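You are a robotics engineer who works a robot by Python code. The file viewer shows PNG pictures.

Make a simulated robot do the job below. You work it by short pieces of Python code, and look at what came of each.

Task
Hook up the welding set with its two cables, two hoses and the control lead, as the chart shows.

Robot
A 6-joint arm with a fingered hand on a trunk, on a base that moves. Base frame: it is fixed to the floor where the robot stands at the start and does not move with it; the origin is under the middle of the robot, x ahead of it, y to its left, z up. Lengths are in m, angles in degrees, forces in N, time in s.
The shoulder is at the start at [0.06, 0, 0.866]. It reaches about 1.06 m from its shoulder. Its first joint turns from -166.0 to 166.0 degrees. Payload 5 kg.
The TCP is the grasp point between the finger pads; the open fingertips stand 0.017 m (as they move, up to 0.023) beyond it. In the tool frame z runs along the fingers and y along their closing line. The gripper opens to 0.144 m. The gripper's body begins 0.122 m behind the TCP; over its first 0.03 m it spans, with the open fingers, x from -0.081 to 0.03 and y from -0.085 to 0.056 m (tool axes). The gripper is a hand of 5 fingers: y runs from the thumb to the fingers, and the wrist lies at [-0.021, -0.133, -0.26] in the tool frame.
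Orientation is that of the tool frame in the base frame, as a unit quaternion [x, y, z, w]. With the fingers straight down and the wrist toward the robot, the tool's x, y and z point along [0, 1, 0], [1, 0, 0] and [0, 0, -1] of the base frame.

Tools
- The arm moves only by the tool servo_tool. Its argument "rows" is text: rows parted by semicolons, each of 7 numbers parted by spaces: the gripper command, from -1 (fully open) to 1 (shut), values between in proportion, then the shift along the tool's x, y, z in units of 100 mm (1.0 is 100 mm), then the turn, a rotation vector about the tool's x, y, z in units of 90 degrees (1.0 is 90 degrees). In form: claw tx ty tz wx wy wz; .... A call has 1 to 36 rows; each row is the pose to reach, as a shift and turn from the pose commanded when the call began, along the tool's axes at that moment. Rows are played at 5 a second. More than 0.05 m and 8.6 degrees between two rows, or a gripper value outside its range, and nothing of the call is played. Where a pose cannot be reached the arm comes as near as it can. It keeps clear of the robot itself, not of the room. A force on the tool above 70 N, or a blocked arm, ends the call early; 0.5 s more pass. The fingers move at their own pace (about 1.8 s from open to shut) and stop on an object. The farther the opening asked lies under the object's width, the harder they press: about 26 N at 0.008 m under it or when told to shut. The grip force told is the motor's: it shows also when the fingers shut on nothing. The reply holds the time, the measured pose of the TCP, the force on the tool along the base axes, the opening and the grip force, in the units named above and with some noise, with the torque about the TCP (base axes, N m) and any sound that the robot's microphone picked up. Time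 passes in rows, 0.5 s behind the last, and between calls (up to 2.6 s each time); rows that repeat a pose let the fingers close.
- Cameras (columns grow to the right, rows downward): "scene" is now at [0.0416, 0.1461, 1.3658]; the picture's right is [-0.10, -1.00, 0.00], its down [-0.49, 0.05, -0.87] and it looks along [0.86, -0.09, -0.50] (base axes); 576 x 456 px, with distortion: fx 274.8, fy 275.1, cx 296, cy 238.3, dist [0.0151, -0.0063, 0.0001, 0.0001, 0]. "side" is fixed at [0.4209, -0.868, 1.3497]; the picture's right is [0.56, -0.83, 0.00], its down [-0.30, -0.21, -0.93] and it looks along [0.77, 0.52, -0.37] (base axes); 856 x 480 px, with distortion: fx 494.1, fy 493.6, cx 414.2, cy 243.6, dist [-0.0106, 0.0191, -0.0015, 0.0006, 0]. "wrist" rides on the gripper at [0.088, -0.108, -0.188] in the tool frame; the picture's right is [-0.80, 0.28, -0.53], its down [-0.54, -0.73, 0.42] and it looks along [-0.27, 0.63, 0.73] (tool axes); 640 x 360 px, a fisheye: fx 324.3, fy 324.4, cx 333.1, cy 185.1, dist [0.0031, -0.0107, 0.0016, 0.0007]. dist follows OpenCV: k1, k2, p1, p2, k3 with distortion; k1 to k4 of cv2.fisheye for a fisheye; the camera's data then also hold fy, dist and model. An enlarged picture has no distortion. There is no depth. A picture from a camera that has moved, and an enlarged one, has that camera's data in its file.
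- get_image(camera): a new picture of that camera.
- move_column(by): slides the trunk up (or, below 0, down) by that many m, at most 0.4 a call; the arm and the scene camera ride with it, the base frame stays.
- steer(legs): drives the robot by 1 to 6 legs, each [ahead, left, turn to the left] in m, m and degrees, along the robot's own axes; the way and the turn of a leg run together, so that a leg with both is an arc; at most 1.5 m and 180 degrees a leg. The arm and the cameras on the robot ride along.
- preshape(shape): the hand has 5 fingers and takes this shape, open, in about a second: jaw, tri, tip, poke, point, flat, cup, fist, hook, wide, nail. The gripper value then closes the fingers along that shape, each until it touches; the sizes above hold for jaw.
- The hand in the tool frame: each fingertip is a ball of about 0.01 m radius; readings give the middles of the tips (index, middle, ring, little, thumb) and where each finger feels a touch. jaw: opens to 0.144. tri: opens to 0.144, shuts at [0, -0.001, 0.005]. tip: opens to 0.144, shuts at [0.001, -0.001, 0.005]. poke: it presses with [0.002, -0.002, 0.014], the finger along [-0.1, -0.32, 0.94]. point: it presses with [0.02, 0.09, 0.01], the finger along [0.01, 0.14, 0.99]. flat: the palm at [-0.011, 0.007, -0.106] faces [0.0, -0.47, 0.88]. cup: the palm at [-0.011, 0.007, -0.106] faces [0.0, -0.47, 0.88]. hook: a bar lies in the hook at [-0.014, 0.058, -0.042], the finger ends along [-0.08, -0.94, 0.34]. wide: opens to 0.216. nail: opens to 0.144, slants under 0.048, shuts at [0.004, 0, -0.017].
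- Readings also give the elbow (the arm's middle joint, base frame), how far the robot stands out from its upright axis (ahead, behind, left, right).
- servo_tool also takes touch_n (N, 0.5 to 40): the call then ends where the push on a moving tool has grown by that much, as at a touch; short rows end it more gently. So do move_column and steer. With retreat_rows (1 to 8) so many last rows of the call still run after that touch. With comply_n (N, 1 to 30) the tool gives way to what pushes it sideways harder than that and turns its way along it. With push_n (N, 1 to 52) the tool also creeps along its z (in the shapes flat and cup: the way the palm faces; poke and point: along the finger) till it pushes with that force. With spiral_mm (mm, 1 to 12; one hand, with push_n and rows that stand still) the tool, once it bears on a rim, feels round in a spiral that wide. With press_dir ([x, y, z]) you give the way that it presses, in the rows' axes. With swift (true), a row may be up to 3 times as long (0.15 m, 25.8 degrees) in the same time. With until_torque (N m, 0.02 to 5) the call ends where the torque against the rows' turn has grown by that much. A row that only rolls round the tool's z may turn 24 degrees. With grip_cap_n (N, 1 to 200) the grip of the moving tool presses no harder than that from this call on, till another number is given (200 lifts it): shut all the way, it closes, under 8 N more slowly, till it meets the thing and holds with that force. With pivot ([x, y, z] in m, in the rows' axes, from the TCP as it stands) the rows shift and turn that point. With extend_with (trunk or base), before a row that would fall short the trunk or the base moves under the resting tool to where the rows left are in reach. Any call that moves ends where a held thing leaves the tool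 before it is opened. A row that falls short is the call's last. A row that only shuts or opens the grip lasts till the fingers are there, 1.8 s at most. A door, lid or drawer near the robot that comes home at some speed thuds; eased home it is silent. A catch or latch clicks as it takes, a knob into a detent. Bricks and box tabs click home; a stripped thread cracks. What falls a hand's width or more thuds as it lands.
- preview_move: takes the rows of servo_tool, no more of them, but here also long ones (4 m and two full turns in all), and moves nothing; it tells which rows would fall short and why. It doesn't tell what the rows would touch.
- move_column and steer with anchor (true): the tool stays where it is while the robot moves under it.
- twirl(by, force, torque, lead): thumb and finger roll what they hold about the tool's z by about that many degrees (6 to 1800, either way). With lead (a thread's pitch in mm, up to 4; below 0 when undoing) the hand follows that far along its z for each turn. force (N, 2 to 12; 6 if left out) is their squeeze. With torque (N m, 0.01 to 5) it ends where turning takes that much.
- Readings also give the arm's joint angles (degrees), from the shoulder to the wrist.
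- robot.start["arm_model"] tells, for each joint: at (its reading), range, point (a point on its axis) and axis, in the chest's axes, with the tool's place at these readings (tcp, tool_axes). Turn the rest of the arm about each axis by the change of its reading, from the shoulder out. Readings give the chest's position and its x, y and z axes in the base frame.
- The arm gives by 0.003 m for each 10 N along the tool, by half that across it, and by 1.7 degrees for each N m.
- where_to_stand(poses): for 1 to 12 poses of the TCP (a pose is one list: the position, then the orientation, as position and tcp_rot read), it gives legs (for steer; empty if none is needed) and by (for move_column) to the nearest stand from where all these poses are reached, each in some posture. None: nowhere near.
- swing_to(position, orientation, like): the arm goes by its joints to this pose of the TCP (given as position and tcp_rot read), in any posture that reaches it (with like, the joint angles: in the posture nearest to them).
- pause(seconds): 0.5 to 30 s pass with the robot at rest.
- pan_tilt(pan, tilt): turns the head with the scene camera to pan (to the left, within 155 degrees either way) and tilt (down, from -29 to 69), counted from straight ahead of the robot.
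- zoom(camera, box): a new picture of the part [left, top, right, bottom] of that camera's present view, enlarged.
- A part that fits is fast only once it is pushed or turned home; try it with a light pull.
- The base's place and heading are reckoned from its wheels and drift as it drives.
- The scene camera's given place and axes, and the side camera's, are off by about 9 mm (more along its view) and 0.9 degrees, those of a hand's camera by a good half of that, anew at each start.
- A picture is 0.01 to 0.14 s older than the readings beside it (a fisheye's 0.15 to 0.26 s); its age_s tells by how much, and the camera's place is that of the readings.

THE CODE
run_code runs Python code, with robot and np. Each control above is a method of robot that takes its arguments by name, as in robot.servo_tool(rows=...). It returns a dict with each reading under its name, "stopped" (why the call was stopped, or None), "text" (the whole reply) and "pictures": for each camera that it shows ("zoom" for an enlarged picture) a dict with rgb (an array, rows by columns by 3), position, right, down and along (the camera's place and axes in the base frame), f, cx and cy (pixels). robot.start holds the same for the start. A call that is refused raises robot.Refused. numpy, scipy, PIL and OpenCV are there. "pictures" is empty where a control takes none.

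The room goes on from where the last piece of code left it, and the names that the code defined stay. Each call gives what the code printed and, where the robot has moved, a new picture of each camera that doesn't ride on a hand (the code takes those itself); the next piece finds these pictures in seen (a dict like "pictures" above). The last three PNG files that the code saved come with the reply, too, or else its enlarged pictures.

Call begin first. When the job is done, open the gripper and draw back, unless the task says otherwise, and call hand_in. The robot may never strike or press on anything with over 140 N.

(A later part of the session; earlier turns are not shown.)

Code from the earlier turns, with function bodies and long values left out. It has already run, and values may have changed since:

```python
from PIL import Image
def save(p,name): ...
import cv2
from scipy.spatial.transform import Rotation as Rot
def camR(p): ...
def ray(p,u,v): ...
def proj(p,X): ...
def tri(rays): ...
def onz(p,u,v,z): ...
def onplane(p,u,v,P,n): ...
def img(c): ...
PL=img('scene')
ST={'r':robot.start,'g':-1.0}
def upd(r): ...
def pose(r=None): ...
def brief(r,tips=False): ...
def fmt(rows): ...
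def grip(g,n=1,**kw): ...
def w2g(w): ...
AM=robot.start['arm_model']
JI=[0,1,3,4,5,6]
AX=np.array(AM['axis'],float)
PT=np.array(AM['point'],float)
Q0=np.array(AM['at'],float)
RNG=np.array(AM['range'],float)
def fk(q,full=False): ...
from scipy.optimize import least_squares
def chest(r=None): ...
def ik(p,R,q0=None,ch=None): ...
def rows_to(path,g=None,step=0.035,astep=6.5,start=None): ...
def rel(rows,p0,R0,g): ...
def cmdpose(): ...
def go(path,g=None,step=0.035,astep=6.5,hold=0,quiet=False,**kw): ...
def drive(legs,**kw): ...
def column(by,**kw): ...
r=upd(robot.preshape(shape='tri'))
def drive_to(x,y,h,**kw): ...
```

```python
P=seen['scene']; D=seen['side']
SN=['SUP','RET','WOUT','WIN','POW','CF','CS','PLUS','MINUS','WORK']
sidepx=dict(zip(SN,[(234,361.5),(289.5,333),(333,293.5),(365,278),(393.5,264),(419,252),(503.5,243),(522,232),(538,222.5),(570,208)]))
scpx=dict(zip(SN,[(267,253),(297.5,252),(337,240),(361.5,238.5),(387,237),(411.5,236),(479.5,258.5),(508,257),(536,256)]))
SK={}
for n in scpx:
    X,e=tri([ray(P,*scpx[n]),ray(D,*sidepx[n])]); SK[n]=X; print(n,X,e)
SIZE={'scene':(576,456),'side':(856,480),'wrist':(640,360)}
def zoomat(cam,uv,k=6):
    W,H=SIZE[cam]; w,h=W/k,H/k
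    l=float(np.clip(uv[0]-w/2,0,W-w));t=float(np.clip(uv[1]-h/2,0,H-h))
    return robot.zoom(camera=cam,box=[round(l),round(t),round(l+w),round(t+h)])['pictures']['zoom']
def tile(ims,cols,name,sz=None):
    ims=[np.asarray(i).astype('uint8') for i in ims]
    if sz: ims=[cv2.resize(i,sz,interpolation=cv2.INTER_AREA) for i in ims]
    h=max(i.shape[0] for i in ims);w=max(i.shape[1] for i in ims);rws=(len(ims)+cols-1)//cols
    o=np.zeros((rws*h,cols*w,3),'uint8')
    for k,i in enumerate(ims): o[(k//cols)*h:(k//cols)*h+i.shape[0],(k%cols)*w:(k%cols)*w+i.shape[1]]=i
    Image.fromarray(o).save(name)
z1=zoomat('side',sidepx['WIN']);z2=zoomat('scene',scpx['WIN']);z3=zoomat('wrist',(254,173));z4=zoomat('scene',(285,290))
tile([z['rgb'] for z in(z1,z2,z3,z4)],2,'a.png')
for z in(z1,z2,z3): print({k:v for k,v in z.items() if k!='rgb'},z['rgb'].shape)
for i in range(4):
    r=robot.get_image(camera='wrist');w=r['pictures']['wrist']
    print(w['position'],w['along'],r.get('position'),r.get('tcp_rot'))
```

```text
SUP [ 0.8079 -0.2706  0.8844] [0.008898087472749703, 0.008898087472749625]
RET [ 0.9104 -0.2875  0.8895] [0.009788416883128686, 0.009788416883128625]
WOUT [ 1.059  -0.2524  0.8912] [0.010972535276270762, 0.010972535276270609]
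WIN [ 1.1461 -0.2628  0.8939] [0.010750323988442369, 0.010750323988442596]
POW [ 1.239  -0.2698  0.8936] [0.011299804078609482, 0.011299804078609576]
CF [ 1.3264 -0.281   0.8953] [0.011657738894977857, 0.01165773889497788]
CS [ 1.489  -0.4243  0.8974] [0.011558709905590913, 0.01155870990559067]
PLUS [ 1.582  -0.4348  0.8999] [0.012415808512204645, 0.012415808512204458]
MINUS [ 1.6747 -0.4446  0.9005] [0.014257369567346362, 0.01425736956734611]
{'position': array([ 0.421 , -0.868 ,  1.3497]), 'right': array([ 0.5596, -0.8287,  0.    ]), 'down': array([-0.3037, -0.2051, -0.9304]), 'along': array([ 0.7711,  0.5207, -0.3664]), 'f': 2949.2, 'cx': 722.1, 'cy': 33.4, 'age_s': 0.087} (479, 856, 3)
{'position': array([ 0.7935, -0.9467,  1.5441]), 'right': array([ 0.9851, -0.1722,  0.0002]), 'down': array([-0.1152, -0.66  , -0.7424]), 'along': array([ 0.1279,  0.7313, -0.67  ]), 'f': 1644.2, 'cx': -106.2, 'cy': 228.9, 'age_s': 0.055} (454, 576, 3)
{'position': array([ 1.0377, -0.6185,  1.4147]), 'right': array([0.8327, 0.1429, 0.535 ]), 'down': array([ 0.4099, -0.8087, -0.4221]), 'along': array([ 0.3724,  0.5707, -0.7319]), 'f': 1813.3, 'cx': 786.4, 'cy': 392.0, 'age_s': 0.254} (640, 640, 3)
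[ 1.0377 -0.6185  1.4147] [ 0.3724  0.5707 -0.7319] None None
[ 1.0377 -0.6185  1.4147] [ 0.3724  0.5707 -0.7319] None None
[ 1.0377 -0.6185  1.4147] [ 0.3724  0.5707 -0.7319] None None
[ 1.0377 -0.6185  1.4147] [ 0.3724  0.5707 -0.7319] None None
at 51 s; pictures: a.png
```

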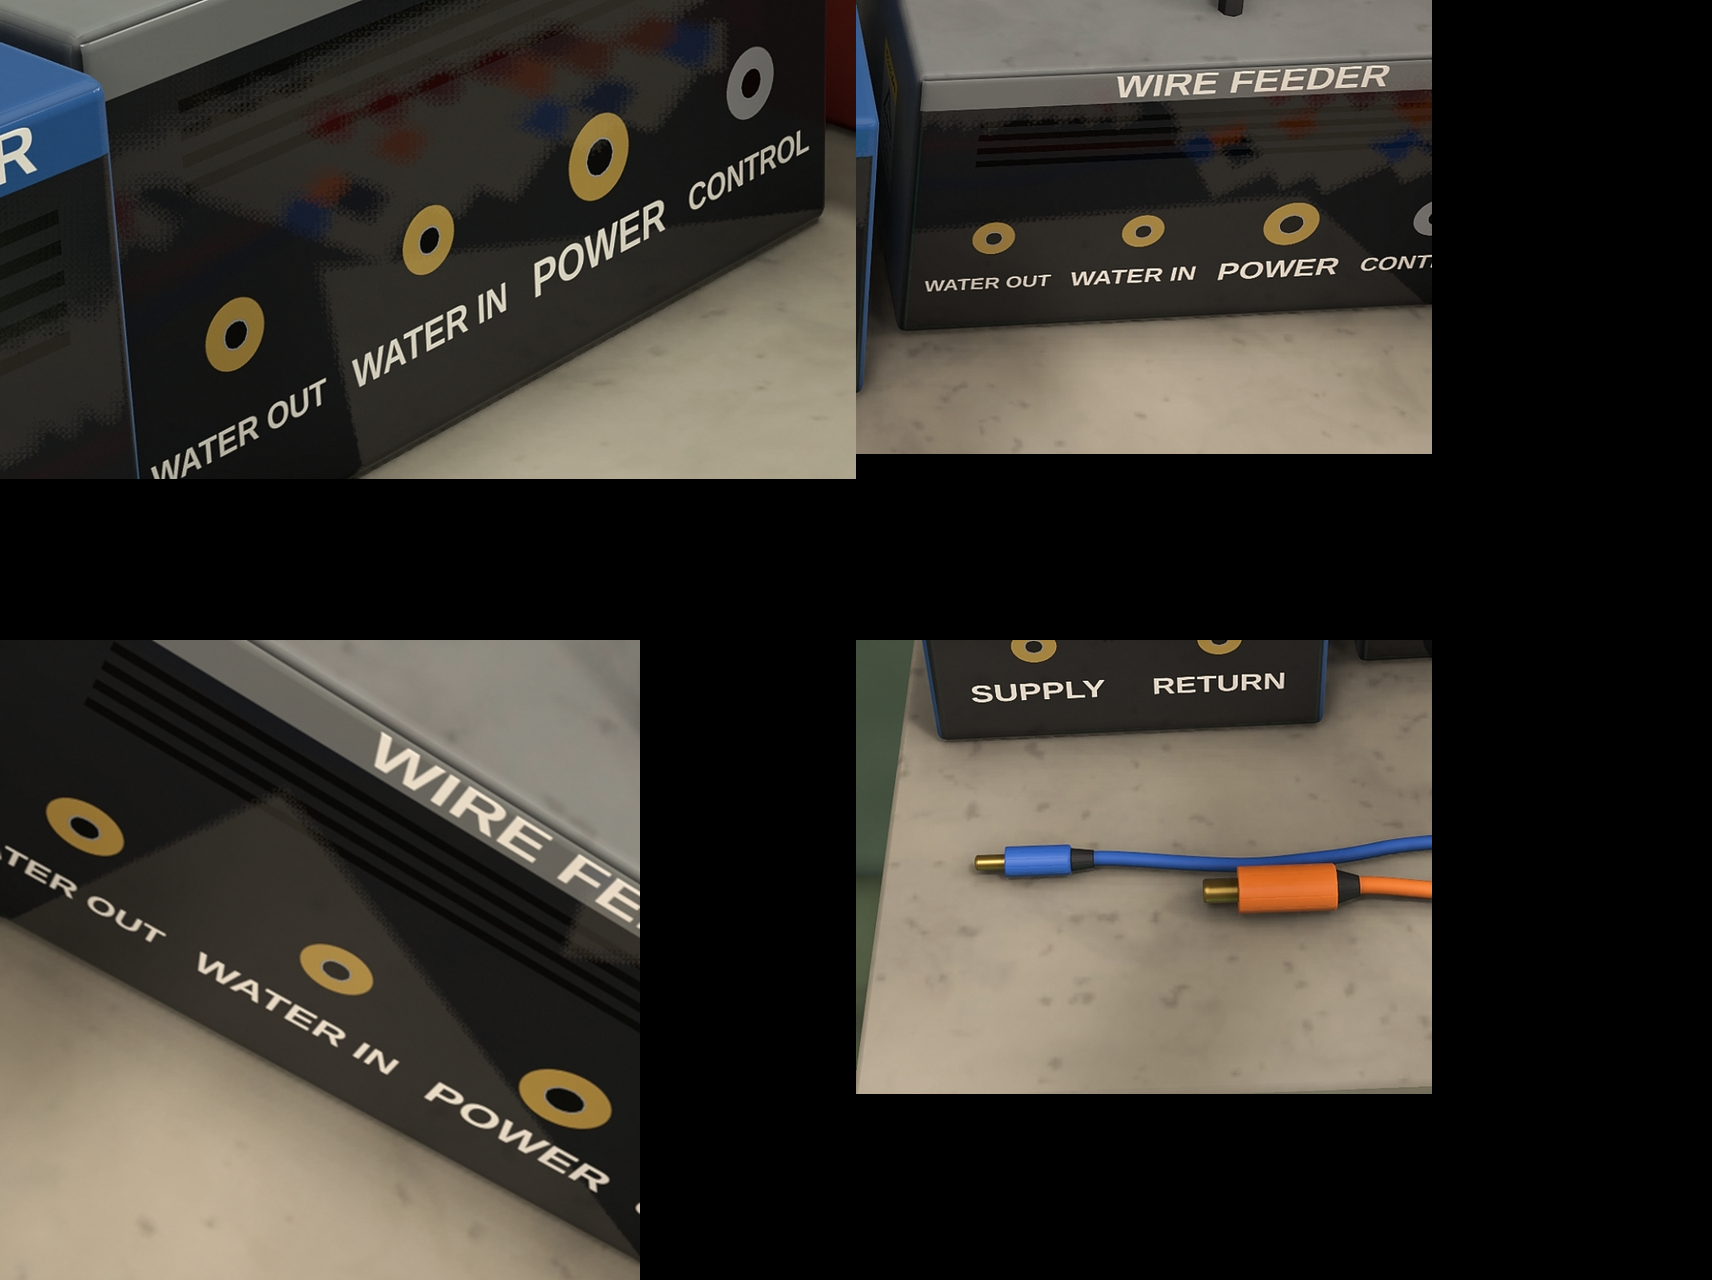

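```python
def Rz(yaw,pitch=0,roll=0):
    a=np.radians(yaw); x=np.array([np.cos(a),np.sin(a),0]);z=np.array([0,0,-1.]);y=np.cross(z,x)
    return Rot.from_matrix(np.array([x,y,z]).T)*Rot.from_rotvec([0,np.radians(pitch),0])*Rot.from_rotvec([np.radians(roll),0,0])
def rings(z):
    im=np.asarray(z['rgb']).astype(np.float32); out=[]
    g=cv2.GaussianBlur(im.max(2),(0,0),0.8)
    for th in (110,85):
        m=(g>th).astype('uint8')
        cs,h=cv2.findContours(m,cv2.RETR_CCOMP,cv2.CHAIN_APPROX_NONE)
        for i,c in enumerate(cs):
            if h[0][i][3]!=-1 or h[0][i][2]==-1 or len(c)<45: continue
            e=cv2.fitEllipse(c);A=np.pi*e[1][0]*e[1][1]/4
            if abs(cv2.contourArea(c)/A-1)>0.04 or e[1][0]<8: continue
            ch=max([j for j in range(len(cs)) if h[0][j][3]==i],key=lambda j:cv2.contourArea(cs[j]))
            if len(cs[ch])<8: continue
            ei=cv2.fitEllipse(cs[ch]); ra=cv2.contourArea(cs[ch])/A
            if not(0.08<ra<0.3) or np.hypot(*(np.array(ei[0])-e[0]))>0.08*e[1][1]: continue
            if abs((ei[1][0]/ei[1][1])/(e[1][0]/e[1][1])-1)>0.25: continue
            pts=c[:,0].astype(float);t=np.radians(e[2]);Rm=np.array([[np.cos(t),np.sin(t)],[-np.sin(t),np.cos(t)]])
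            q=(pts-e[0])@Rm.T/(np.array(e[1])/2); dev=np.abs(np.linalg.norm(q,axis=1)-1)*e[1][0]/2
            if dev.max()>1.6: continue
            if pts.min()<1 or pts[:,0].max()>im.shape[1]-2 or pts[:,1].max()>im.shape[0]-2: continue
            if any(np.hypot(*(np.array(e[0])-o['c']))<5 for o in out): continue
            out.append({'c':np.array(e[0]),'ax':e[1],'pts':pts,'in':ei})
    return out
CAL={c:np.zeros(6) for c in SIZE}
def camof(p): return {k:v for k,v in p.items() if k!='rgb'}
def corr(p,cam,d=None):
    d=CAL[cam] if d is None else d
    q=dict(p);R=camR(p);u,_,vt=np.linalg.svd(R);R=u@vt
    q['position']=np.array(p['position'])+R@d[:3];R2=R@Rot.from_rotvec(d[3:]).as_matrix()
    q['right'],q['down'],q['along']=R2.T;return q
OBS=[]
def observe(cam,names,tag,tol=0.035,store=True):
    P=corr(img(cam),cam);W,H=SIZE[cam];got={}
    for n in names:
        if n in got or n not in SK: continue
        c=(SK[n]-P['position'])@camR(P)
        if c[2]<0.05: continue
        uv=proj(P,SK[n])
        if not(12<uv[0]<W-12 and 12<uv[1]<H-12): continue
        z=zoomat(cam,uv);zc=corr(z,cam)
        for rg in rings(z):
            o,d=ray(zc,*rg['c'])
            ds={m:np.linalg.norm(np.cross(SK[m]-o,d)) for m in SK};m=min(ds,key=ds.get)
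            dia=rg['ax'][1]/z['f']*((SK[m]-o)@zc['along'])
            if ds[m]<tol and m not in got and 0.02<dia<0.05:
                got[m]=dict(cam=cam,p=camof(z),n=m,c=rg['c'],pts=rg['pts'],tag=tag,tcp=pose())
    if store: OBS.extend(got.values())
    print(cam,tag,list(got));return got
SK['WORK']=onplane(D,*sidepx['WORK'],[1.8,-0.46,0.9],[0.11,1,0]);print(SK['WORK'])
observe('side',SN,0);observe('scene',SN,0);observe('wrist',SN,0)
poses=[([1.0,-0.52,1.15],Rz(172,0,-15)),([0.93,-0.50,1.05],Rz(150,0,0)),([1.15,-0.55,1.05],Rz(195,0,-10)),([1.3,-0.58,1.12],Rz(140,15,-20)),([1.45,-0.65,1.1],Rz(130,0,-10)),([1.1,-0.55,1.15],Rz(120,20,-10)),([0.95,-0.5,1.1],Rz(90,20,0))]
for p,R in poses: print(ik(p,R), Rz(0,0,-10).apply([0,0,1]))
```

```text
[ 1.846  -0.4651  0.9096]
side 0 ['SUP', 'RET', 'WOUT', 'WIN', 'POW', 'CF', 'CS', 'PLUS', 'MINUS', 'WORK']
scene 0 ['SUP', 'RET', 'WOUT', 'WIN', 'POW', 'CF', 'CS', 'PLUS', 'MINUS']
wrist 0 ['RET', 'SUP', 'WIN', 'WOUT', 'POW', 'PLUS', 'MINUS']
(array([  0.4899, -36.41  ,   0.    , 132.8487,  -5.9411,  36.6933, -13.8058]), 7.334955281994346e-10) [ 0.     -0.1736 -0.9848]
(array([-22.1722, -17.6841,   0.    , 127.859 , -48.4631,  53.8114,  47.0432]), 2.45547278946187e-12) [ 0.     -0.1736 -0.9848]
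(array([  38.8941,  -12.2768,    0.    ,  127.1175,   36.3157,   63.8813, -109.6555]), 1.4207814179582062e-08) [ 0.     -0.1736 -0.9848]
(array([ 49.6562, -21.082 ,   0.    , 131.0786,  51.3708,  33.0491, -63.4892]), 2.6549180918573216e-14) [ 0.     -0.1736 -0.9848]
(array([ 56.2285,  -4.7881,   0.    , 112.6582,  16.5565,  33.1192, -41.8482]), 3.7801624379920975e-12) [ 0.     -0.1736 -0.9848]
(array([  1.6055, -37.6692,   0.    , 134.2666, -48.3415,  50.4062,  61.2753]), 3.9898906256388415e-14) [ 0.     -0.1736 -0.9848]
(array([-31.6664, -12.7184,   0.    , 119.7214, -69.6173,  90.1899, 104.0916]), 6.938311871182036e-10) [ 0.     -0.1736 -0.9848]
at 51 s; pictures: 073_zoom.png, 074_zoom.png, 075_zoom.png
```

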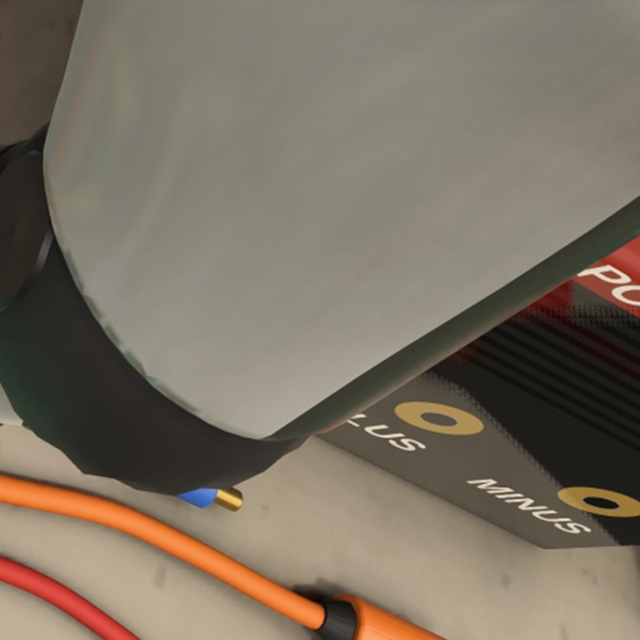

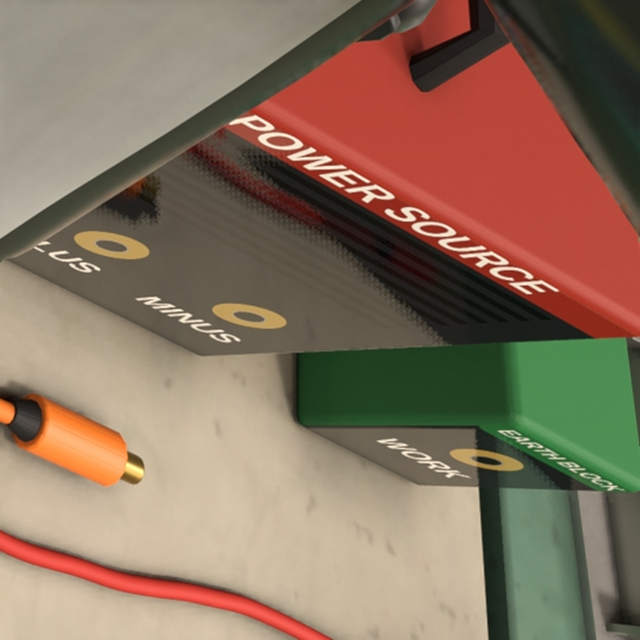

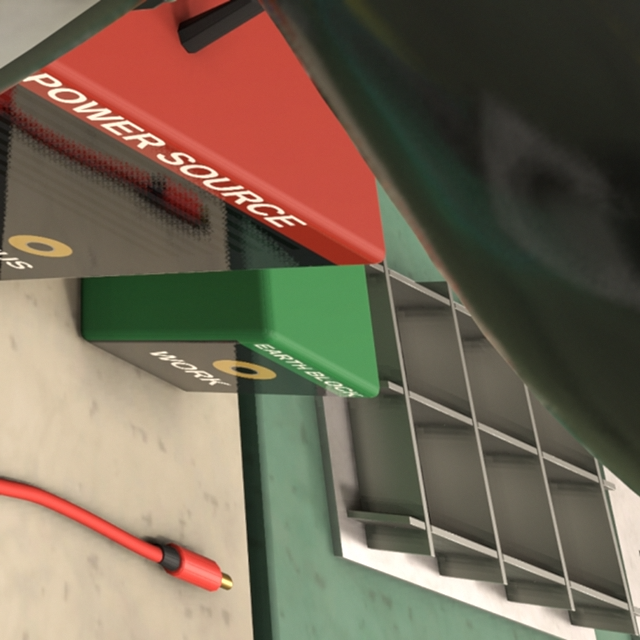

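```python
ST['cmd']=None
for k,(p,R) in enumerate(poses):
    r=go((p,R),hold=2,quiet=True); print(np.array(r['position'])-p,np.degrees((pose()[1].inv()*R).as_rotvec()),r['joint angles'],r['chest position'],r['stopped'])
    if r['stopped']: break
    observe('wrist',SN,k+1)
    if k in(1,3,4):
        upd(robot.pan_tilt(pan={1:-35,3:20,4:-15}[k],tilt={1:25,3:55,4:60}[k])); observe('scene',SN,k+1)
upd(robot.pan_tilt(pan=-5,tilt=42))
save(img('wrist'),'a.png')
```

```text
OFF TARGET [ 0.0214 -0.004   0.0158]
[ 0.0214 -0.004   0.0158] [-2.5632  0.1884 -0.1634] [5.2, -34.4, 0.0, 128.4, -2.8, 43.0, -22.3] [0.9413, -1.0063, 1.0657] None
wrist 1 ['RET', 'SUP', 'WIN', 'WOUT', 'POW', 'MINUS', 'PLUS', 'CS']
[ 0.0021  0.0004 -0.0015] [ 0.1404  0.081  -0.3796] [-22.0, -17.6, 0.0, 127.9, -48.9, 53.7, 47.6] [0.9412, -1.0059, 1.0657] None
wrist 2 ['SUP', 'RET', 'WOUT']
scene 2 ['SUP', 'CS', 'PLUS', 'MINUS', 'WORK']
[0.0026 0.0031 0.0002] [ 0.3017 -0.0115 -0.2373] [39.0, -11.8, 0.0, 126.9, 37.0, 63.7, -110.0] [0.9418, -1.006, 1.0657] None
wrist 3 ['RET', 'WOUT']
[ 0.0032  0.0026 -0.0006] [ 0.2922 -0.0488 -0.3449] [49.7, -20.4, 0.0, 130.7, 52.4, 32.8, -64.0] [0.9419, -1.0062, 1.0657] None
wrist 4 ['WOUT', 'WIN', 'POW', 'CF', 'CS']
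scene 4 ['RET', 'SUP', 'WIN', 'WOUT', 'CF', 'POW']
[ 0.0033 -0.0002  0.001 ] [ 0.019  -0.2482  0.0905] [56.6, -4.6, 0.0, 112.3, 17.3, 33.4, -42.7] [0.942, -1.0056, 1.0649] None
wrist 5 ['CF', 'CS', 'MINUS', 'PLUS']
scene 5 ['SUP', 'RET', 'WOUT', 'WIN', 'POW', 'CF', 'CS', 'PLUS']
OFF TARGET [ 0.1937 -0.0562 -0.0262]
[ 0.1937 -0.0562 -0.0262] [-0.6292  9.8082  7.2198] [40.5, -24.3, 0.0, 127.5, -2.3, 33.2, -4.4] [0.9415, -1.0057, 1.0649] None
wrist 6 ['WIN', 'POW', 'CF', 'CS']
OFF TARGET [ 0.3434 -0.1062  0.0236]
[ 0.3434 -0.1062  0.0236] [ 1.4842  7.3237 35.2258] [40.5, -24.3, 0.0, 127.5, -2.2, 33.3, -4.5] [0.9415, -1.0057, 1.0649] None
wrist 7 ['WIN', 'POW', 'CF', 'CS']
at 69 s; pictures: scene, side, a.png
```

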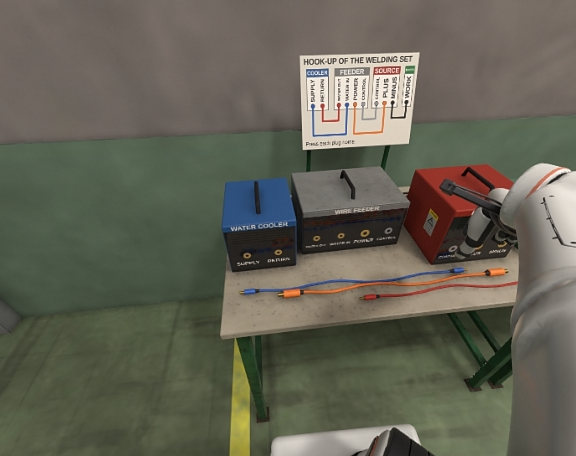

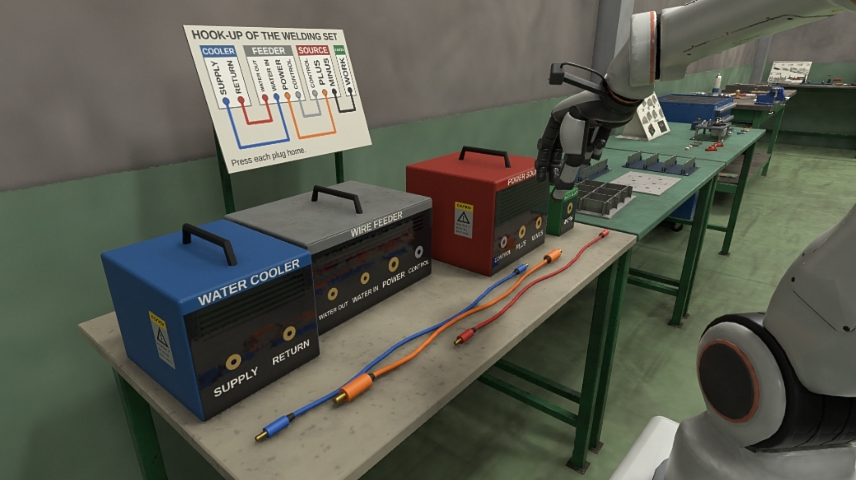

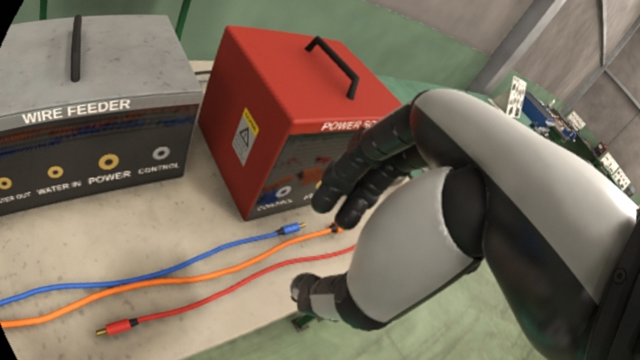

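```python
print(r['text'])
for o in OBS:
    if o['cam']=='wrist' and o is [a for a in OBS if a['cam']=='wrist' and a['tag']==o['tag']][0]:
        p,R=o['tcp']; print(o['tag'],R.inv().apply(o['p']['position']-p),R.inv().apply(o['p']['along']),R.inv().apply(o['p']['right']))
def bundle(OBS,verbose=True):
    names=[n for n in SN if sum(o['n']==n for o in OBS)>=2]
    x0=np.r_[CAL['wrist'],CAL['scene'],CAL['side'],np.concatenate([SK[n] for n in names])]
    def f(x,v=False):
        d={'wrist':x[:6],'scene':x[6:12],'side':x[12:18]};X={n:x[18+3*i:21+3*i] for i,n in enumerate(names)};res=[]
        for o in OBS:
            if o['n'] not in X: continue
            p=corr(o['p'],o['cam'],d[o['cam']]);c=(X[o['n']]-p['position'])@camR(p)
            e=(c[:2]/c[2]-(o['c']-[p['cx'],p['cy']])/p['f'])*c[2]*1000
            res+=list(e/0.4)
            if v: print(o['cam'],o['tag'],o['n'],e.round(2),'dia',round(np.max(np.ptp(o['pts'],axis=0))/p['f']*c[2]*1000,1))
        res+=list(x[:3]/0.005)+list(x[3:6]/0.009)+list(x[6:9]/0.009)+list(x[9:12]/0.016)+list(x[12:15]/0.04)+list(x[15:18]/0.04)
        return np.array(res)
    s=least_squares(f,x0,x_scale=0.01,loss='soft_l1')
    if verbose: f(s.x,True)
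    cov=np.sqrt(np.diag(np.linalg.inv(s.jac.T@s.jac)))
    CAL['wrist'],CAL['scene'],CAL['side']=s.x[:6],s.x[6:12],s.x[12:18]
    for i,n in enumerate(names): SK[n]=s.x[18+3*i:21+3*i]; print(n,SK[n],cov[18+3*i:21+3*i])
    print(CAL,cov[:18],'rms',np.sqrt(np.mean(s.fun**2)))
bundle(OBS)
save(img('wrist'),'a.png')
```

```text
clock: 67.4
position: [1.2934, -0.6062, 1.1236]
tcp_rot: [0.461, 0.879, 0.119, -0.027]
wrist_force: [-0.5, 0.1, 0.7]
torque: [-0.03, 0.0, 0.0]
grip_width: 0.0502
grasp_force: 0.1
shape: tri
fingertips: [[0.012, 0.0344, 0.0045], [-0.0119, 0.0337, 0.005], [-0.0352, -0.0103, -0.0779], [-0.0505, -0.0117, -0.0876], [0.0002, -0.0358, 0.004]]
joint angles: [40.5, -24.3, 0.0, 127.5, -2.2, 33.3, -4.5]
elbow: [0.8667, -1.0192, 1.4032]
out of reach, approached as far as the arm can: row 1 (row 1: the arm would meet the robot's body; short by 0.033 m and 3.0 degrees)
joints allow a turn about the tool's z of: [0.0, 0.0]
trunk travel left (down, up): [-0.474, 0.116]
robot x, y, heading: [0.9433, -1.007, 80.2]
stands out: [0.513, 0.319, 0.319, 0.362]
chest position: [0.9415, -1.0057, 1.0649]
chest axes: [[0.1705, 0.9854, -0.0001], [-0.9854, 0.1705, 0.0], [0.0, 0.0001, 1.0]]
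head pan, tilt: [-14.9, 60.0]
0 [ 0.0866 -0.1084 -0.1895] [-0.2703  0.6255  0.7319] [-0.7964  0.2819 -0.535 ]
1 [ 0.0873 -0.1086 -0.1868] [-0.2693  0.628   0.7303] [-0.7948  0.2833 -0.5366]
2 [ 0.0874 -0.1082 -0.1884] [-0.2675  0.6268  0.7318] [-0.7965  0.2836 -0.5341]
3 [ 0.0862 -0.1093 -0.1872] [-0.2665  0.6281  0.7311] [-0.7965  0.2836 -0.534 ]
4 [ 0.0853 -0.1074 -0.1883] [-0.2647  0.6263  0.7333] [-0.7973  0.2856 -0.5318]
5 [ 0.0868 -0.1084 -0.187 ] [-0.2674  0.6258  0.7327] [-0.798   0.2826 -0.5326]
6 [ 0.0871 -0.1066 -0.1887] [-0.2664  0.6277  0.7315] [-0.7971  0.2832 -0.5333]
7 [ 0.0869 -0.1065 -0.1888] [-0.2657  0.6271  0.7323] [-0.7975  0.2839 -0.5325]
side 0 SUP [-0.07  0.01] dia 22.9
side 0 RET [ 0.46 -0.15] dia 22.8
side 0 WOUT [-0.14  0.19] dia 22.6
side 0 WIN [-0.34 -0.15] dia 23.0
side 0 POW [-0.09  0.09] dia 30.8
side 0 CF [ 0.28 -0.05] dia 26.6
side 0 CS [0.01 0.18] dia 26.7
side 0 PLUS [-0.08  0.01] dia 31.0
side 0 MINUS [ 0.16 -0.06] dia 30.8
side 0 WORK [-0.06 -0.05] dia 31.0
scene 0 SUP [0.01 0.09] dia 23.9
scene 0 RET [0.02 0.18] dia 23.4
scene 0 WOUT [ 0.3  -0.06] dia 23.4
scene 0 WIN [-0.17 -0.36] dia 24.0
scene 0 POW [-0.13 -0.42] dia 31.5
scene 0 CF [-0.09 -0.27] dia 27.5
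scene 0 CS [ 0.02 -0.24] dia 29.2
scene 0 PLUS [-0.04 -0.1 ] dia 34.0
scene 0 MINUS [ 0.32 -0.03] dia 35.0
wrist 0 RET [-0.54 -2.72] dia 24.2
wrist 0 SUP [-0.46 -3.02] dia 26.7
wrist 0 WIN [-1.54 -4.39] dia 22.7
wrist 0 WOUT [-0.36 -3.69] dia 23.0
wrist 0 POW [-2.48 -4.5 ] dia 31.0
wrist 0 PLUS [-7.78 -6.96] dia 33.6
wrist 0 MINUS [-9.52 -7.25] dia 35.2
wrist 1 RET [8.38 5.57] dia 24.0
wrist 1 SUP [9.32 5.7 ] dia 25.2
wrist 1 WIN [5.36 4.05] dia 23.6
wrist 1 WOUT [6.76 4.94] dia 23.7
wrist 1 POW [4.29 3.92] dia 31.4
wrist 1 MINUS [-0.04  1.13] dia 34.9
wrist 1 PLUS [1.06 1.06] dia 34.8
wrist 1 CS [2.29 1.54] dia 29.3
wrist 2 SUP [ 0.4  -0.08] dia 27.9
wrist 2 RET [-0.33 -0.77] dia 25.1
wrist 2 WOUT [-2.1 -2.9] dia 24.0
scene 2 SUP [-0.16  0.  ] dia 29.6
scene 2 CS [-0.02 -0.09] dia 23.4
scene 2 PLUS [0.04 0.03] dia 27.7
scene 2 MINUS [ 0.17 -0.08] dia 27.6
scene 2 WORK [0.05 0.06] dia 27.6
wrist 3 RET [ 2.04 -0.06] dia 25.3
wrist 3 WOUT [1.68 0.06] dia 23.4
wrist 4 WOUT [-5.03  1.31] dia 38.0
wrist 4 WIN [-5.68  0.12] dia 32.4
wrist 4 POW [-5.   -0.64] dia 37.9
wrist 4 CF [-5.8  -1.51] dia 28.8
wrist 4 CS [-5.68 -2.08] dia 25.2
scene 4 RET [-0.17  0.42] dia 24.7
scene 4 SUP [-0.11  0.28] dia 23.7
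scene 4 WIN [-0.07 -0.17] dia 27.4
scene 4 WOUT [0.34 0.35] dia 26.3
scene 4 CF [-0.04  0.25] dia 34.0
scene 4 POW [-0.13  0.12] dia 37.7
wrist 5 CF [0.26 0.22] dia 42.2
wrist 5 CS [0.62 0.31] dia 30.4
wrist 5 MINUS [-0.22 -0.65] dia 30.0
wrist 5 PLUS [ 0.11 -0.23] dia 31.7
scene 5 SUP [-0.06 -0.  ] dia 24.6
scene 5 RET [-0.09  0.21] dia 23.5
scene 5 WOUT [ 0.41 -0.11] dia 22.6
scene 5 WIN [-0.16 -0.41] dia 22.3
scene 5 POW [-0.01 -0.1 ] dia 29.3
scene 5 CF [0.03 0.02] dia 25.2
scene 5 CS [-0.02  0.17] dia 25.9
scene 5 PLUS [0.06 0.24] dia 30.6
wrist 6 WIN [2.39 0.45] dia 36.9
wrist 6 POW [1.7  0.07] dia 41.0
wrist 6 CF [ 0.53 -0.21] dia 30.4
wrist 6 CS [-0.13 -0.22] dia 24.6
wrist 7 WIN [0.8  0.93] dia 36.9
wrist 7 POW [0.34 0.57] dia 40.7
wrist 7 CF [-0.83  0.33] dia 30.6
wrist 7 CS [-1.34  0.31] dia 24.8
SUP [ 0.8062 -0.3079  0.921 ] [0.0006 0.0011 0.0012]
RET [ 0.9061 -0.3205  0.9223] [0.0006 0.0009 0.001 ]
WOUT [ 1.048  -0.2864  0.9226] [0.0006 0.0009 0.001 ]
WIN [ 1.1327 -0.2964  0.9245] [0.0008 0.0013 0.0013]
POW [ 1.2183 -0.3059  0.9251] [0.0007 0.0011 0.0012]
CF [ 1.3027 -0.3165  0.9267] [0.0007 0.001  0.0012]
CS [ 1.4574 -0.4537  0.9286] [0.0012 0.0011 0.0015]
PLUS [ 1.5432 -0.4651  0.9297] [0.0015 0.0012 0.0016]
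MINUS [ 1.6281 -0.4772  0.9316] [0.0022 0.0015 0.002 ]
WORK [ 1.7892 -0.5094  0.9346] [0.0042 0.0022 0.0029]
{'scene': array([ 0.0013,  0.0039, -0.0062,  0.0133, -0.0038, -0.0007]), 'side': array([ 0.0046, -0.0027,  0.0162,  0.0028,  0.0193,  0.0085]), 'wrist': array([-0.0014, -0.004 , -0.0084, -0.0219,  0.019 , -0.0094])} [0.0012 0.0016 0.0011 0.0028 0.0022 0.0015 0.0008 0.0009 0.0004 0.0009 0.0009 0.0004 0.0058 0.0056 0.0041 0.0053 0.0053 0.0038] rms 5.81698943069582
at 69 s; pictures: a.png
```

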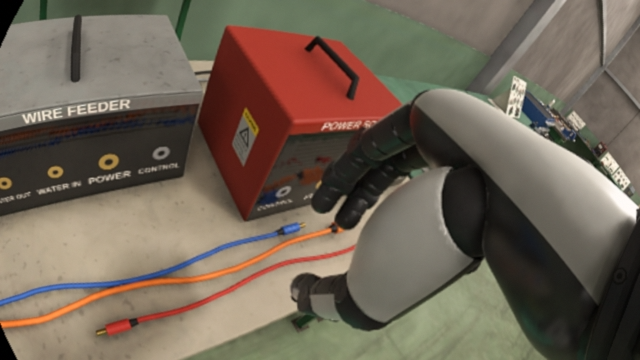

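```python
for i in range(5):
    r=upd(robot.pause(seconds=0.5)); w=img('wrist')
    c,C=chest();p,R=fk(np.array(r['joint angles']))
    g=observe('wrist',['CF'],99,store=False)
    print(r['position'],r['tcp_rot'],'cam',w['position'],w['along'],'fk',c+C@p, r['joint angles'], ray(g['CF']['p'],*g['CF']['c'])[1] if 'CF' in g else None)
print([ (o['tag'],ray(o['p'],*o['c'])[1]) for o in OBS if o['n']=='CF' and o['cam']=='wrist'])
save(w,'a.png')
```

```text
wrist 99 ['CF']
[1.2935, -0.6061, 1.1236] [0.461, 0.879, 0.119, -0.027] cam [ 1.1449 -0.6387  1.3009] [ 0.7101  0.3007 -0.6367] fk [ 1.2936 -0.6052  1.1234] [40.5, -24.3, 0.0, 127.5, -2.1, 33.3, -4.6] [ 0.3016  0.6351 -0.7111]
wrist 99 ['CF']
[1.2935, -0.6061, 1.1236] [0.461, 0.879, 0.119, -0.027] cam [ 1.1449 -0.6387  1.3009] [ 0.7101  0.3007 -0.6367] fk [ 1.2936 -0.6052  1.1234] [40.5, -24.3, 0.0, 127.5, -2.1, 33.3, -4.6] [ 0.3015  0.6351 -0.7112]
wrist 99 ['CF']
[1.2935, -0.6061, 1.1236] [0.461, 0.879, 0.119, -0.027] cam [ 1.1449 -0.6387  1.3009] [ 0.7101  0.3007 -0.6367] fk [ 1.2936 -0.6052  1.1234] [40.5, -24.3, 0.0, 127.5, -2.1, 33.3, -4.6] [ 0.3015  0.6351 -0.7111]
wrist 99 ['CF']
[1.2935, -0.6061, 1.1236] [0.461, 0.879, 0.119, -0.027] cam [ 1.1449 -0.6387  1.3009] [ 0.7101  0.3007 -0.6367] fk [ 1.2936 -0.6052  1.1234] [40.5, -24.3, 0.0, 127.5, -2.1, 33.3, -4.6] [ 0.3016  0.6351 -0.7111]
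wrist 99 ['CF']
[1.2935, -0.6061, 1.1236] [0.461, 0.879, 0.119, -0.027] cam [ 1.1449 -0.6387  1.3009] [ 0.7101  0.3007 -0.6367] fk [ 1.2936 -0.6052  1.1234] [40.5, -24.3, 0.0, 127.5, -2.1, 33.3, -4.6] [ 0.3015  0.6351 -0.7112]
[(4, array([ 0.2738,  0.6972, -0.6625])), (5, array([ 0.0183,  0.7334, -0.6795])), (6, array([ 0.2989,  0.6349, -0.7124])), (7, array([ 0.3014,  0.6351, -0.7112]))]
at 71 s; pictures: scene, side, a.png
```

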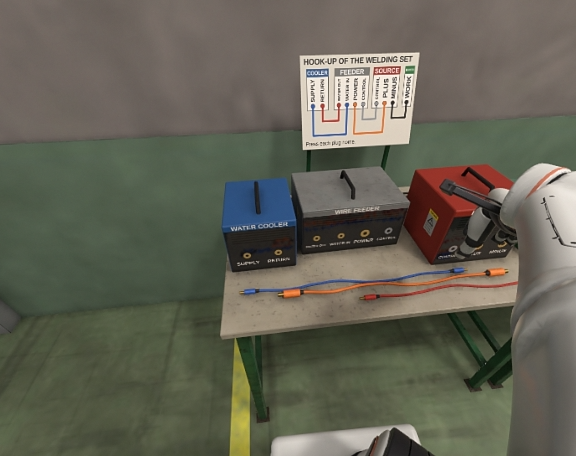

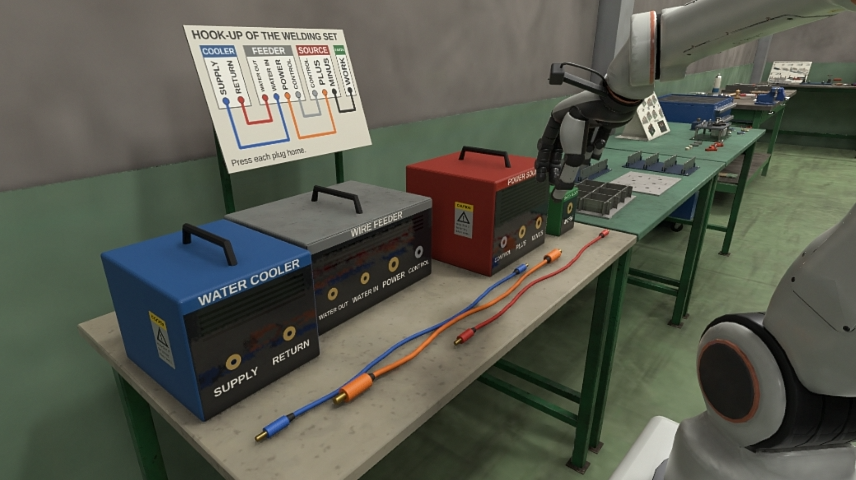

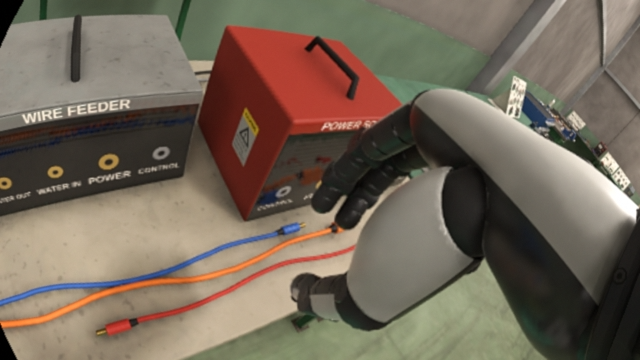

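```python
def preview(path,step=0.05,astep=10):
    if isinstance(path,tuple): path=[path]
    p0,R0=cmdpose(); rows=rows_to(path,step=step,astep=astep,start=(p0,R0))
    while len(rows)>36:
        step*=1.3;astep*=1.3;rows=rows_to(path,step=step,astep=astep,start=(p0,R0))
    return robot.preview_move(rows=fmt(rel(rows,p0,R0,ST['g'])))
def settle(s=0.6): return upd(robot.pause(seconds=s))
OBS[:]=[o for o in OBS if not(o['cam']=='wrist' and o['tag'] in(1,2,3,4,5,6))]
poses=[([1.40,-0.58,1.15],Rz(140,0,0)),([1.25,-0.45,1.12],Rz(175,0,-10)),([1.12,-0.42,1.03],Rz(160,10,0)),([1.0,-0.46,1.12],Rz(200,0,0)),([0.9,-0.46,1.05],Rz(150,0,0)),([0.92,-0.46,1.12],Rz(110,20,0)),([1.15,-0.42,1.15],Rz(90,25,0))]
prev=pose()
out=preview(poses); print(out['text'])
```

```text
every row is in reach
fingertips at the last pose, as now bent (base frame): [[1.184, -0.404, 1.151], [1.183, -0.426, 1.141], [1.14, -0.482, 1.207], [1.138, -0.5, 1.208], [1.113, -0.415, 1.147]]
at 71 s; pictures: scene, side
```

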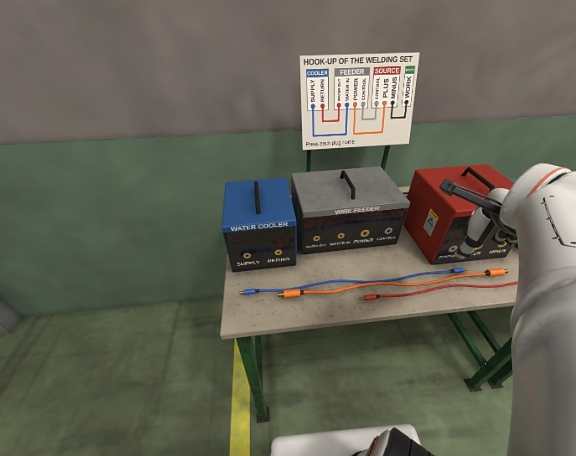

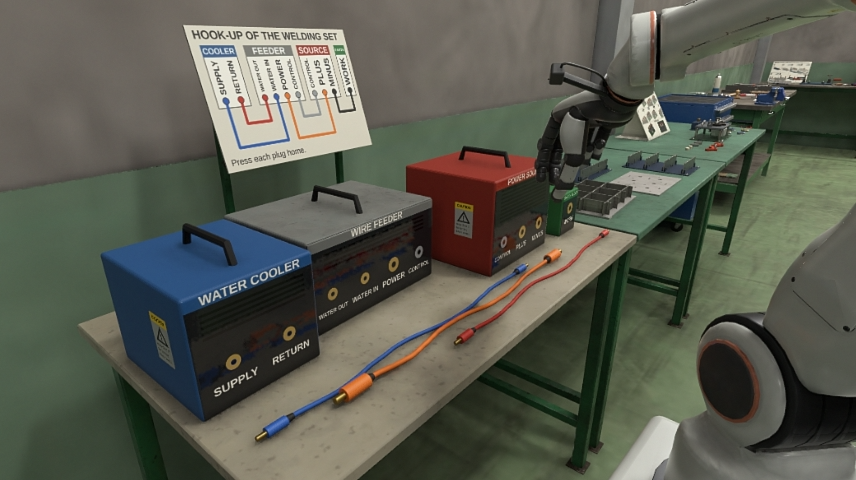

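```python
for k,(p,R) in enumerate(poses):
    r=go((p,R),hold=1,quiet=True)
    if r['stopped'] or ST['cmd'] is None: brief(r);break
    r=settle(0.8); print(np.array(r['position'])-p,np.degrees((pose()[1].inv()*R).as_rotvec()),r['joint angles'])
    observe('wrist',SN,k+11)
bundle(OBS)
save(img('wrist'),'a.png')
```

```text
[-0.0007  0.0023 -0.0024] [-0.3037 -0.4992  0.1219] [46.6, 1.0, 0.0, 95.8, -1.6, 56.5, -37.2]
wrist 11 ['POW', 'WIN', 'CF', 'CS']
[0.0008 0.0013 0.002 ] [-0.2482 -0.3038 -0.0907] [33.8, -0.4, 0.0, 104.8, 27.8, 51.2, -74.2]
wrist 12 ['RET', 'SUP', 'WIN', 'WOUT', 'POW', 'CF']
[ 0.0003  0.003  -0.0002] [ 0.0016  0.0956 -0.0025] [16.1, -0.6, 0.0, 115.2, 13.9, 35.7, -28.0]
wrist 13 ['SUP', 'RET', 'WOUT', 'WIN']
[-0.0026  0.0023  0.0021] [ 0.1725 -0.3186 -0.077 ] [7.3, -9.9, 0.0, 110.6, 11.6, 60.6, -65.2]
wrist 14 ['SUP', 'RET', 'WOUT', 'CF']
[-0.0023  0.0026  0.0024] [-0.1701 -0.1918  0.2036] [-25.1, -9.7, 0.0, 120.3, -49.9, 54.9, 50.1]
wrist 15 ['SUP', 'RET']
[-0.001   0.0027  0.0031] [-0.1312 -0.1384 -0.2456] [-29.0, -13.7, 0.0, 117.2, -62.7, 74.6, 90.5]
wrist 16 ['SUP', 'RET', 'WOUT', 'WIN', 'POW', 'CF']
[-0.002   0.0019  0.0011] [-0.2548  0.0918  0.0265] [-0.5, -7.5, 0.0, 108.8, -58.3, 65.2, 88.1]
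wrist 17 ['WOUT', 'WIN', 'POW', 'CF']
side 0 SUP [0.09 0.  ] dia 22.6
side 0 RET [ 0.1  -0.02] dia 22.5
side 0 WOUT [ 0.01 -0.01] dia 22.3
side 0 WIN [-0.15  0.01] dia 22.8
side 0 POW [-0.06 -0.09] dia 30.6
side 0 CF [-0.26  0.08] dia 26.5
side 0 CS [0.12 0.1 ] dia 26.6
side 0 PLUS [ 0.11 -0.13] dia 31.0
side 0 MINUS [0.02 0.06] dia 30.8
side 0 WORK [-0.01 -0.01] dia 31.2
scene 0 SUP [0.13 0.22] dia 23.6
scene 0 RET [0.17 0.11] dia 23.2
scene 0 WOUT [0.12 0.16] dia 23.2
scene 0 WIN [0.11 0.06] dia 23.9
scene 0 POW [-0.06 -0.26] dia 31.4
scene 0 CF [-0.17 -0.26] dia 27.5
scene 0 CS [ 0.26 -0.18] dia 29.3
scene 0 PLUS [ 0.07 -0.04] dia 34.2
scene 0 MINUS [-0.09 -0.02] dia 35.3
wrist 0 RET [-0.51 -0.01] dia 24.1
wrist 0 SUP [-0.65  0.1 ] dia 26.5
wrist 0 WIN [-0.27 -0.27] dia 22.5
wrist 0 WOUT [-0.5  -0.12] dia 22.7
wrist 0 POW [-0.32 -0.26] dia 30.7
wrist 0 PLUS [ 0.09 -0.15] dia 33.4
wrist 0 MINUS [0.08 0.05] dia 35.0
scene 2 SUP [-0.11 -0.41] dia 29.3
scene 2 CS [ 0.18 -0.26] dia 23.6
scene 2 PLUS [ 0.17 -0.05] dia 27.9
scene 2 MINUS [ 0.01 -0.03] dia 27.9
scene 2 WORK [0.01 0.01] dia 28.1
scene 4 RET [0.12 0.3 ] dia 24.5
scene 4 SUP [0.11 0.32] dia 23.4
scene 4 WIN [0.26 0.17] dia 27.2
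scene 4 WOUT [0.3  0.35] dia 26.1
scene 4 CF [0.04 0.12] dia 34.0
scene 4 POW [0.11 0.14] dia 37.6
scene 5 SUP [-0.11 -0.23] dia 24.4
scene 5 RET [-0.17 -0.16] dia 23.4
scene 5 WOUT [-0.06 -0.11] dia 22.4
scene 5 WIN [-0.17 -0.19] dia 22.3
scene 5 POW [-0.32 -0.11] dia 29.2
scene 5 CF [-0.45 -0.02] dia 25.2
scene 5 CS [-0.29  0.11] dia 26.1
scene 5 PLUS [-0.39  0.25] dia 30.9
wrist 7 WIN [1.33 0.45] dia 36.9
wrist 7 POW [1.01 0.66] dia 40.7
wrist 7 CF [0.58 0.86] dia 30.8
wrist 7 CS [0.02 0.89] dia 25.0
wrist 11 POW [ 0.05 -0.73] dia 43.8
wrist 11 WIN [-0.13 -0.92] dia 39.4
wrist 11 CF [-0.12 -0.79] dia 33.1
wrist 11 CS [-0.19 -0.91] dia 28.4
wrist 12 RET [0.16 0.01] dia 26.2
wrist 12 SUP [ 0.25 -0.04] dia 29.6
wrist 12 WIN [-0.11 -0.04] dia 22.9
wrist 12 WOUT [-0.12  0.  ] dia 23.5
wrist 12 POW [-0.05  0.19] dia 30.2
wrist 12 CF [-0.    0.23] dia 26.7
wrist 13 SUP [0.17 0.24] dia 33.8
wrist 13 RET [0.16 0.23] dia 28.7
wrist 13 WOUT [0.23 0.46] dia 24.7
wrist 13 WIN [0.18 0.41] dia 24.1
wrist 14 SUP [-0.55 -1.2 ] dia 23.4
wrist 14 RET [-0.27 -0.99] dia 21.8
wrist 14 WOUT [ 0.26 -0.73] dia 20.7
wrist 14 CF [1.   0.05] dia 26.8
wrist 15 SUP [0.41 0.1 ] dia 26.5
wrist 15 RET [0.41 0.04] dia 24.5
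wrist 16 SUP [-0.72 -0.01] dia 25.3
wrist 16 RET [-0.62 -0.17] dia 21.4
wrist 16 WOUT [-0.09 -0.03] dia 18.6
wrist 16 WIN [ 0.02 -0.01] dia 18.9
wrist 16 POW [0.16 0.13] dia 26.2
wrist 16 CF [0.14 0.35] dia 22.5
wrist 17 WOUT [-0.14 -0.09] dia 25.8
wrist 17 WIN [-0.21  0.13] dia 23.7
wrist 17 POW [-0.03  0.09] dia 30.2
wrist 17 CF [ 0.03 -0.03] dia 25.7
SUP [ 0.8072 -0.3152  0.9271] [0.0002 0.0004 0.0008]
RET [ 0.9065 -0.3255  0.9265] [0.0002 0.0003 0.0008]
WOUT [ 1.0469 -0.2914  0.9263] [0.0002 0.0004 0.0008]
WIN [ 1.1325 -0.2995  0.926 ] [0.0002 0.0003 0.0008]
POW [ 1.2181 -0.3078  0.9259] [0.0003 0.0003 0.0008]
CF [ 1.3039 -0.316   0.9253] [0.0003 0.0004 0.0008]
CS [ 1.4621 -0.451   0.9241] [0.0008 0.0007 0.0011]
PLUS [ 1.5498 -0.4613  0.9239] [0.0012 0.0007 0.0012]
MINUS [ 1.6373 -0.4718  0.9239] [0.0014 0.0008 0.0013]
WORK [ 1.8051 -0.5018  0.9237] [0.0031 0.0015 0.002 ]
{'scene': array([ 0.004 ,  0.0046, -0.0061,  0.0138, -0.0056, -0.0003]), 'side': array([ 0.0143, -0.0052,  0.0233,  0.    ,  0.0115,  0.0151]), 'wrist': array([ 0.0054,  0.0054, -0.0039, -0.0021,  0.0034, -0.0072])} [0.0005 0.0006 0.0006 0.001  0.0009 0.0006 0.0008 0.0008 0.0004 0.0008 0.0009 0.0003 0.0042 0.0053 0.0034 0.005  0.0039 0.0035] rms 0.8358866412634569
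at 90 s; pictures: scene, side, a.png
```

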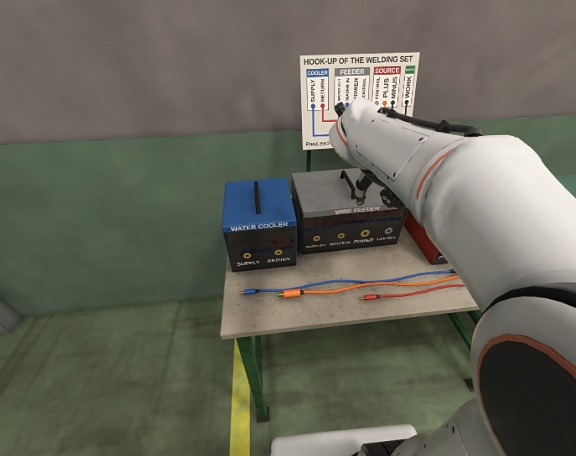

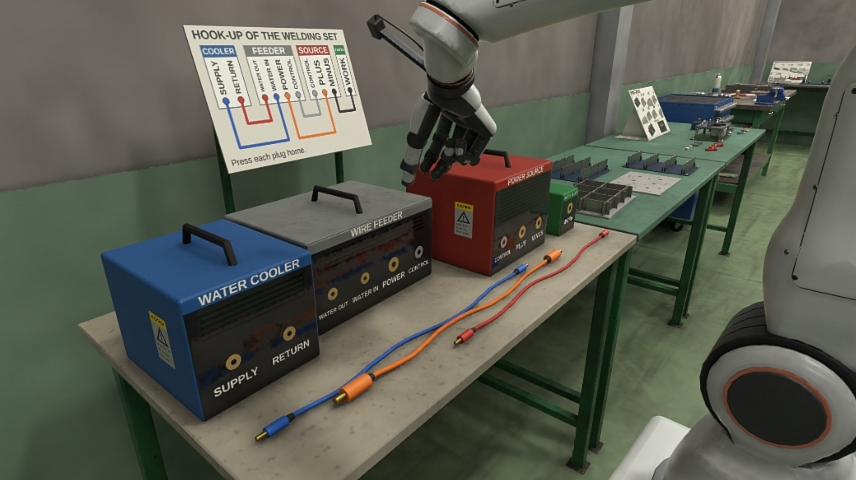

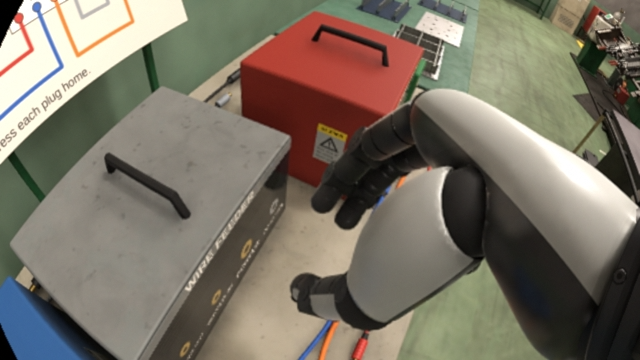

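```python
def look(cam,X,k=6):
    P=corr(img(cam),cam); z=zoomat(cam,proj(P,X),k); return corr(z,cam)
def crop(z,X,half=110,s=3):
    uv=proj(z,X);H,W=z['rgb'].shape[:2]
    l=int(np.clip(uv[0]-half,0,W-2*half));t=int(np.clip(uv[1]-half*0.75,0,H-int(1.5*half)))
    q=dict(z);q['rgb']=cv2.resize(np.asarray(z['rgb'])[t:t+int(1.5*half),l:l+2*half],None,fx=s,fy=s,interpolation=cv2.INTER_CUBIC)
    q['f']=z['f']*s;q['cx']=(z['cx']-l+.5)*s-.5;q['cy']=(z['cy']-t+.5)*s-.5;return q
Pc=corr(seen['scene'],'scene');Dc=corr(seen['side'],'side')
b1=tri([ray(Pc,250,291.5),ray(Dc,276,427)]);o1=tri([ray(Pc,292,293),ray(Dc,357,387)]);print(b1,o1)
zb=[crop(look('scene',b1[0]),b1[0],80,4),crop(look('side',b1[0]),b1[0],160,2)]
zo=[crop(look('scene',o1[0]),o1[0],80,4),crop(look('side',o1[0]),o1[0],160,2)]
tile([z['rgb'] for z in zb+zo],2,'a.png')
```

```text
(array([ 0.797 , -0.404 ,  0.8583]), [0.0001368909890549422, 0.00013689098905491113]) (array([ 0.9206, -0.4479,  0.8642]), [0.00041819813278107324, 0.0004181981327812143])
at 90 s; pictures: a.png
```

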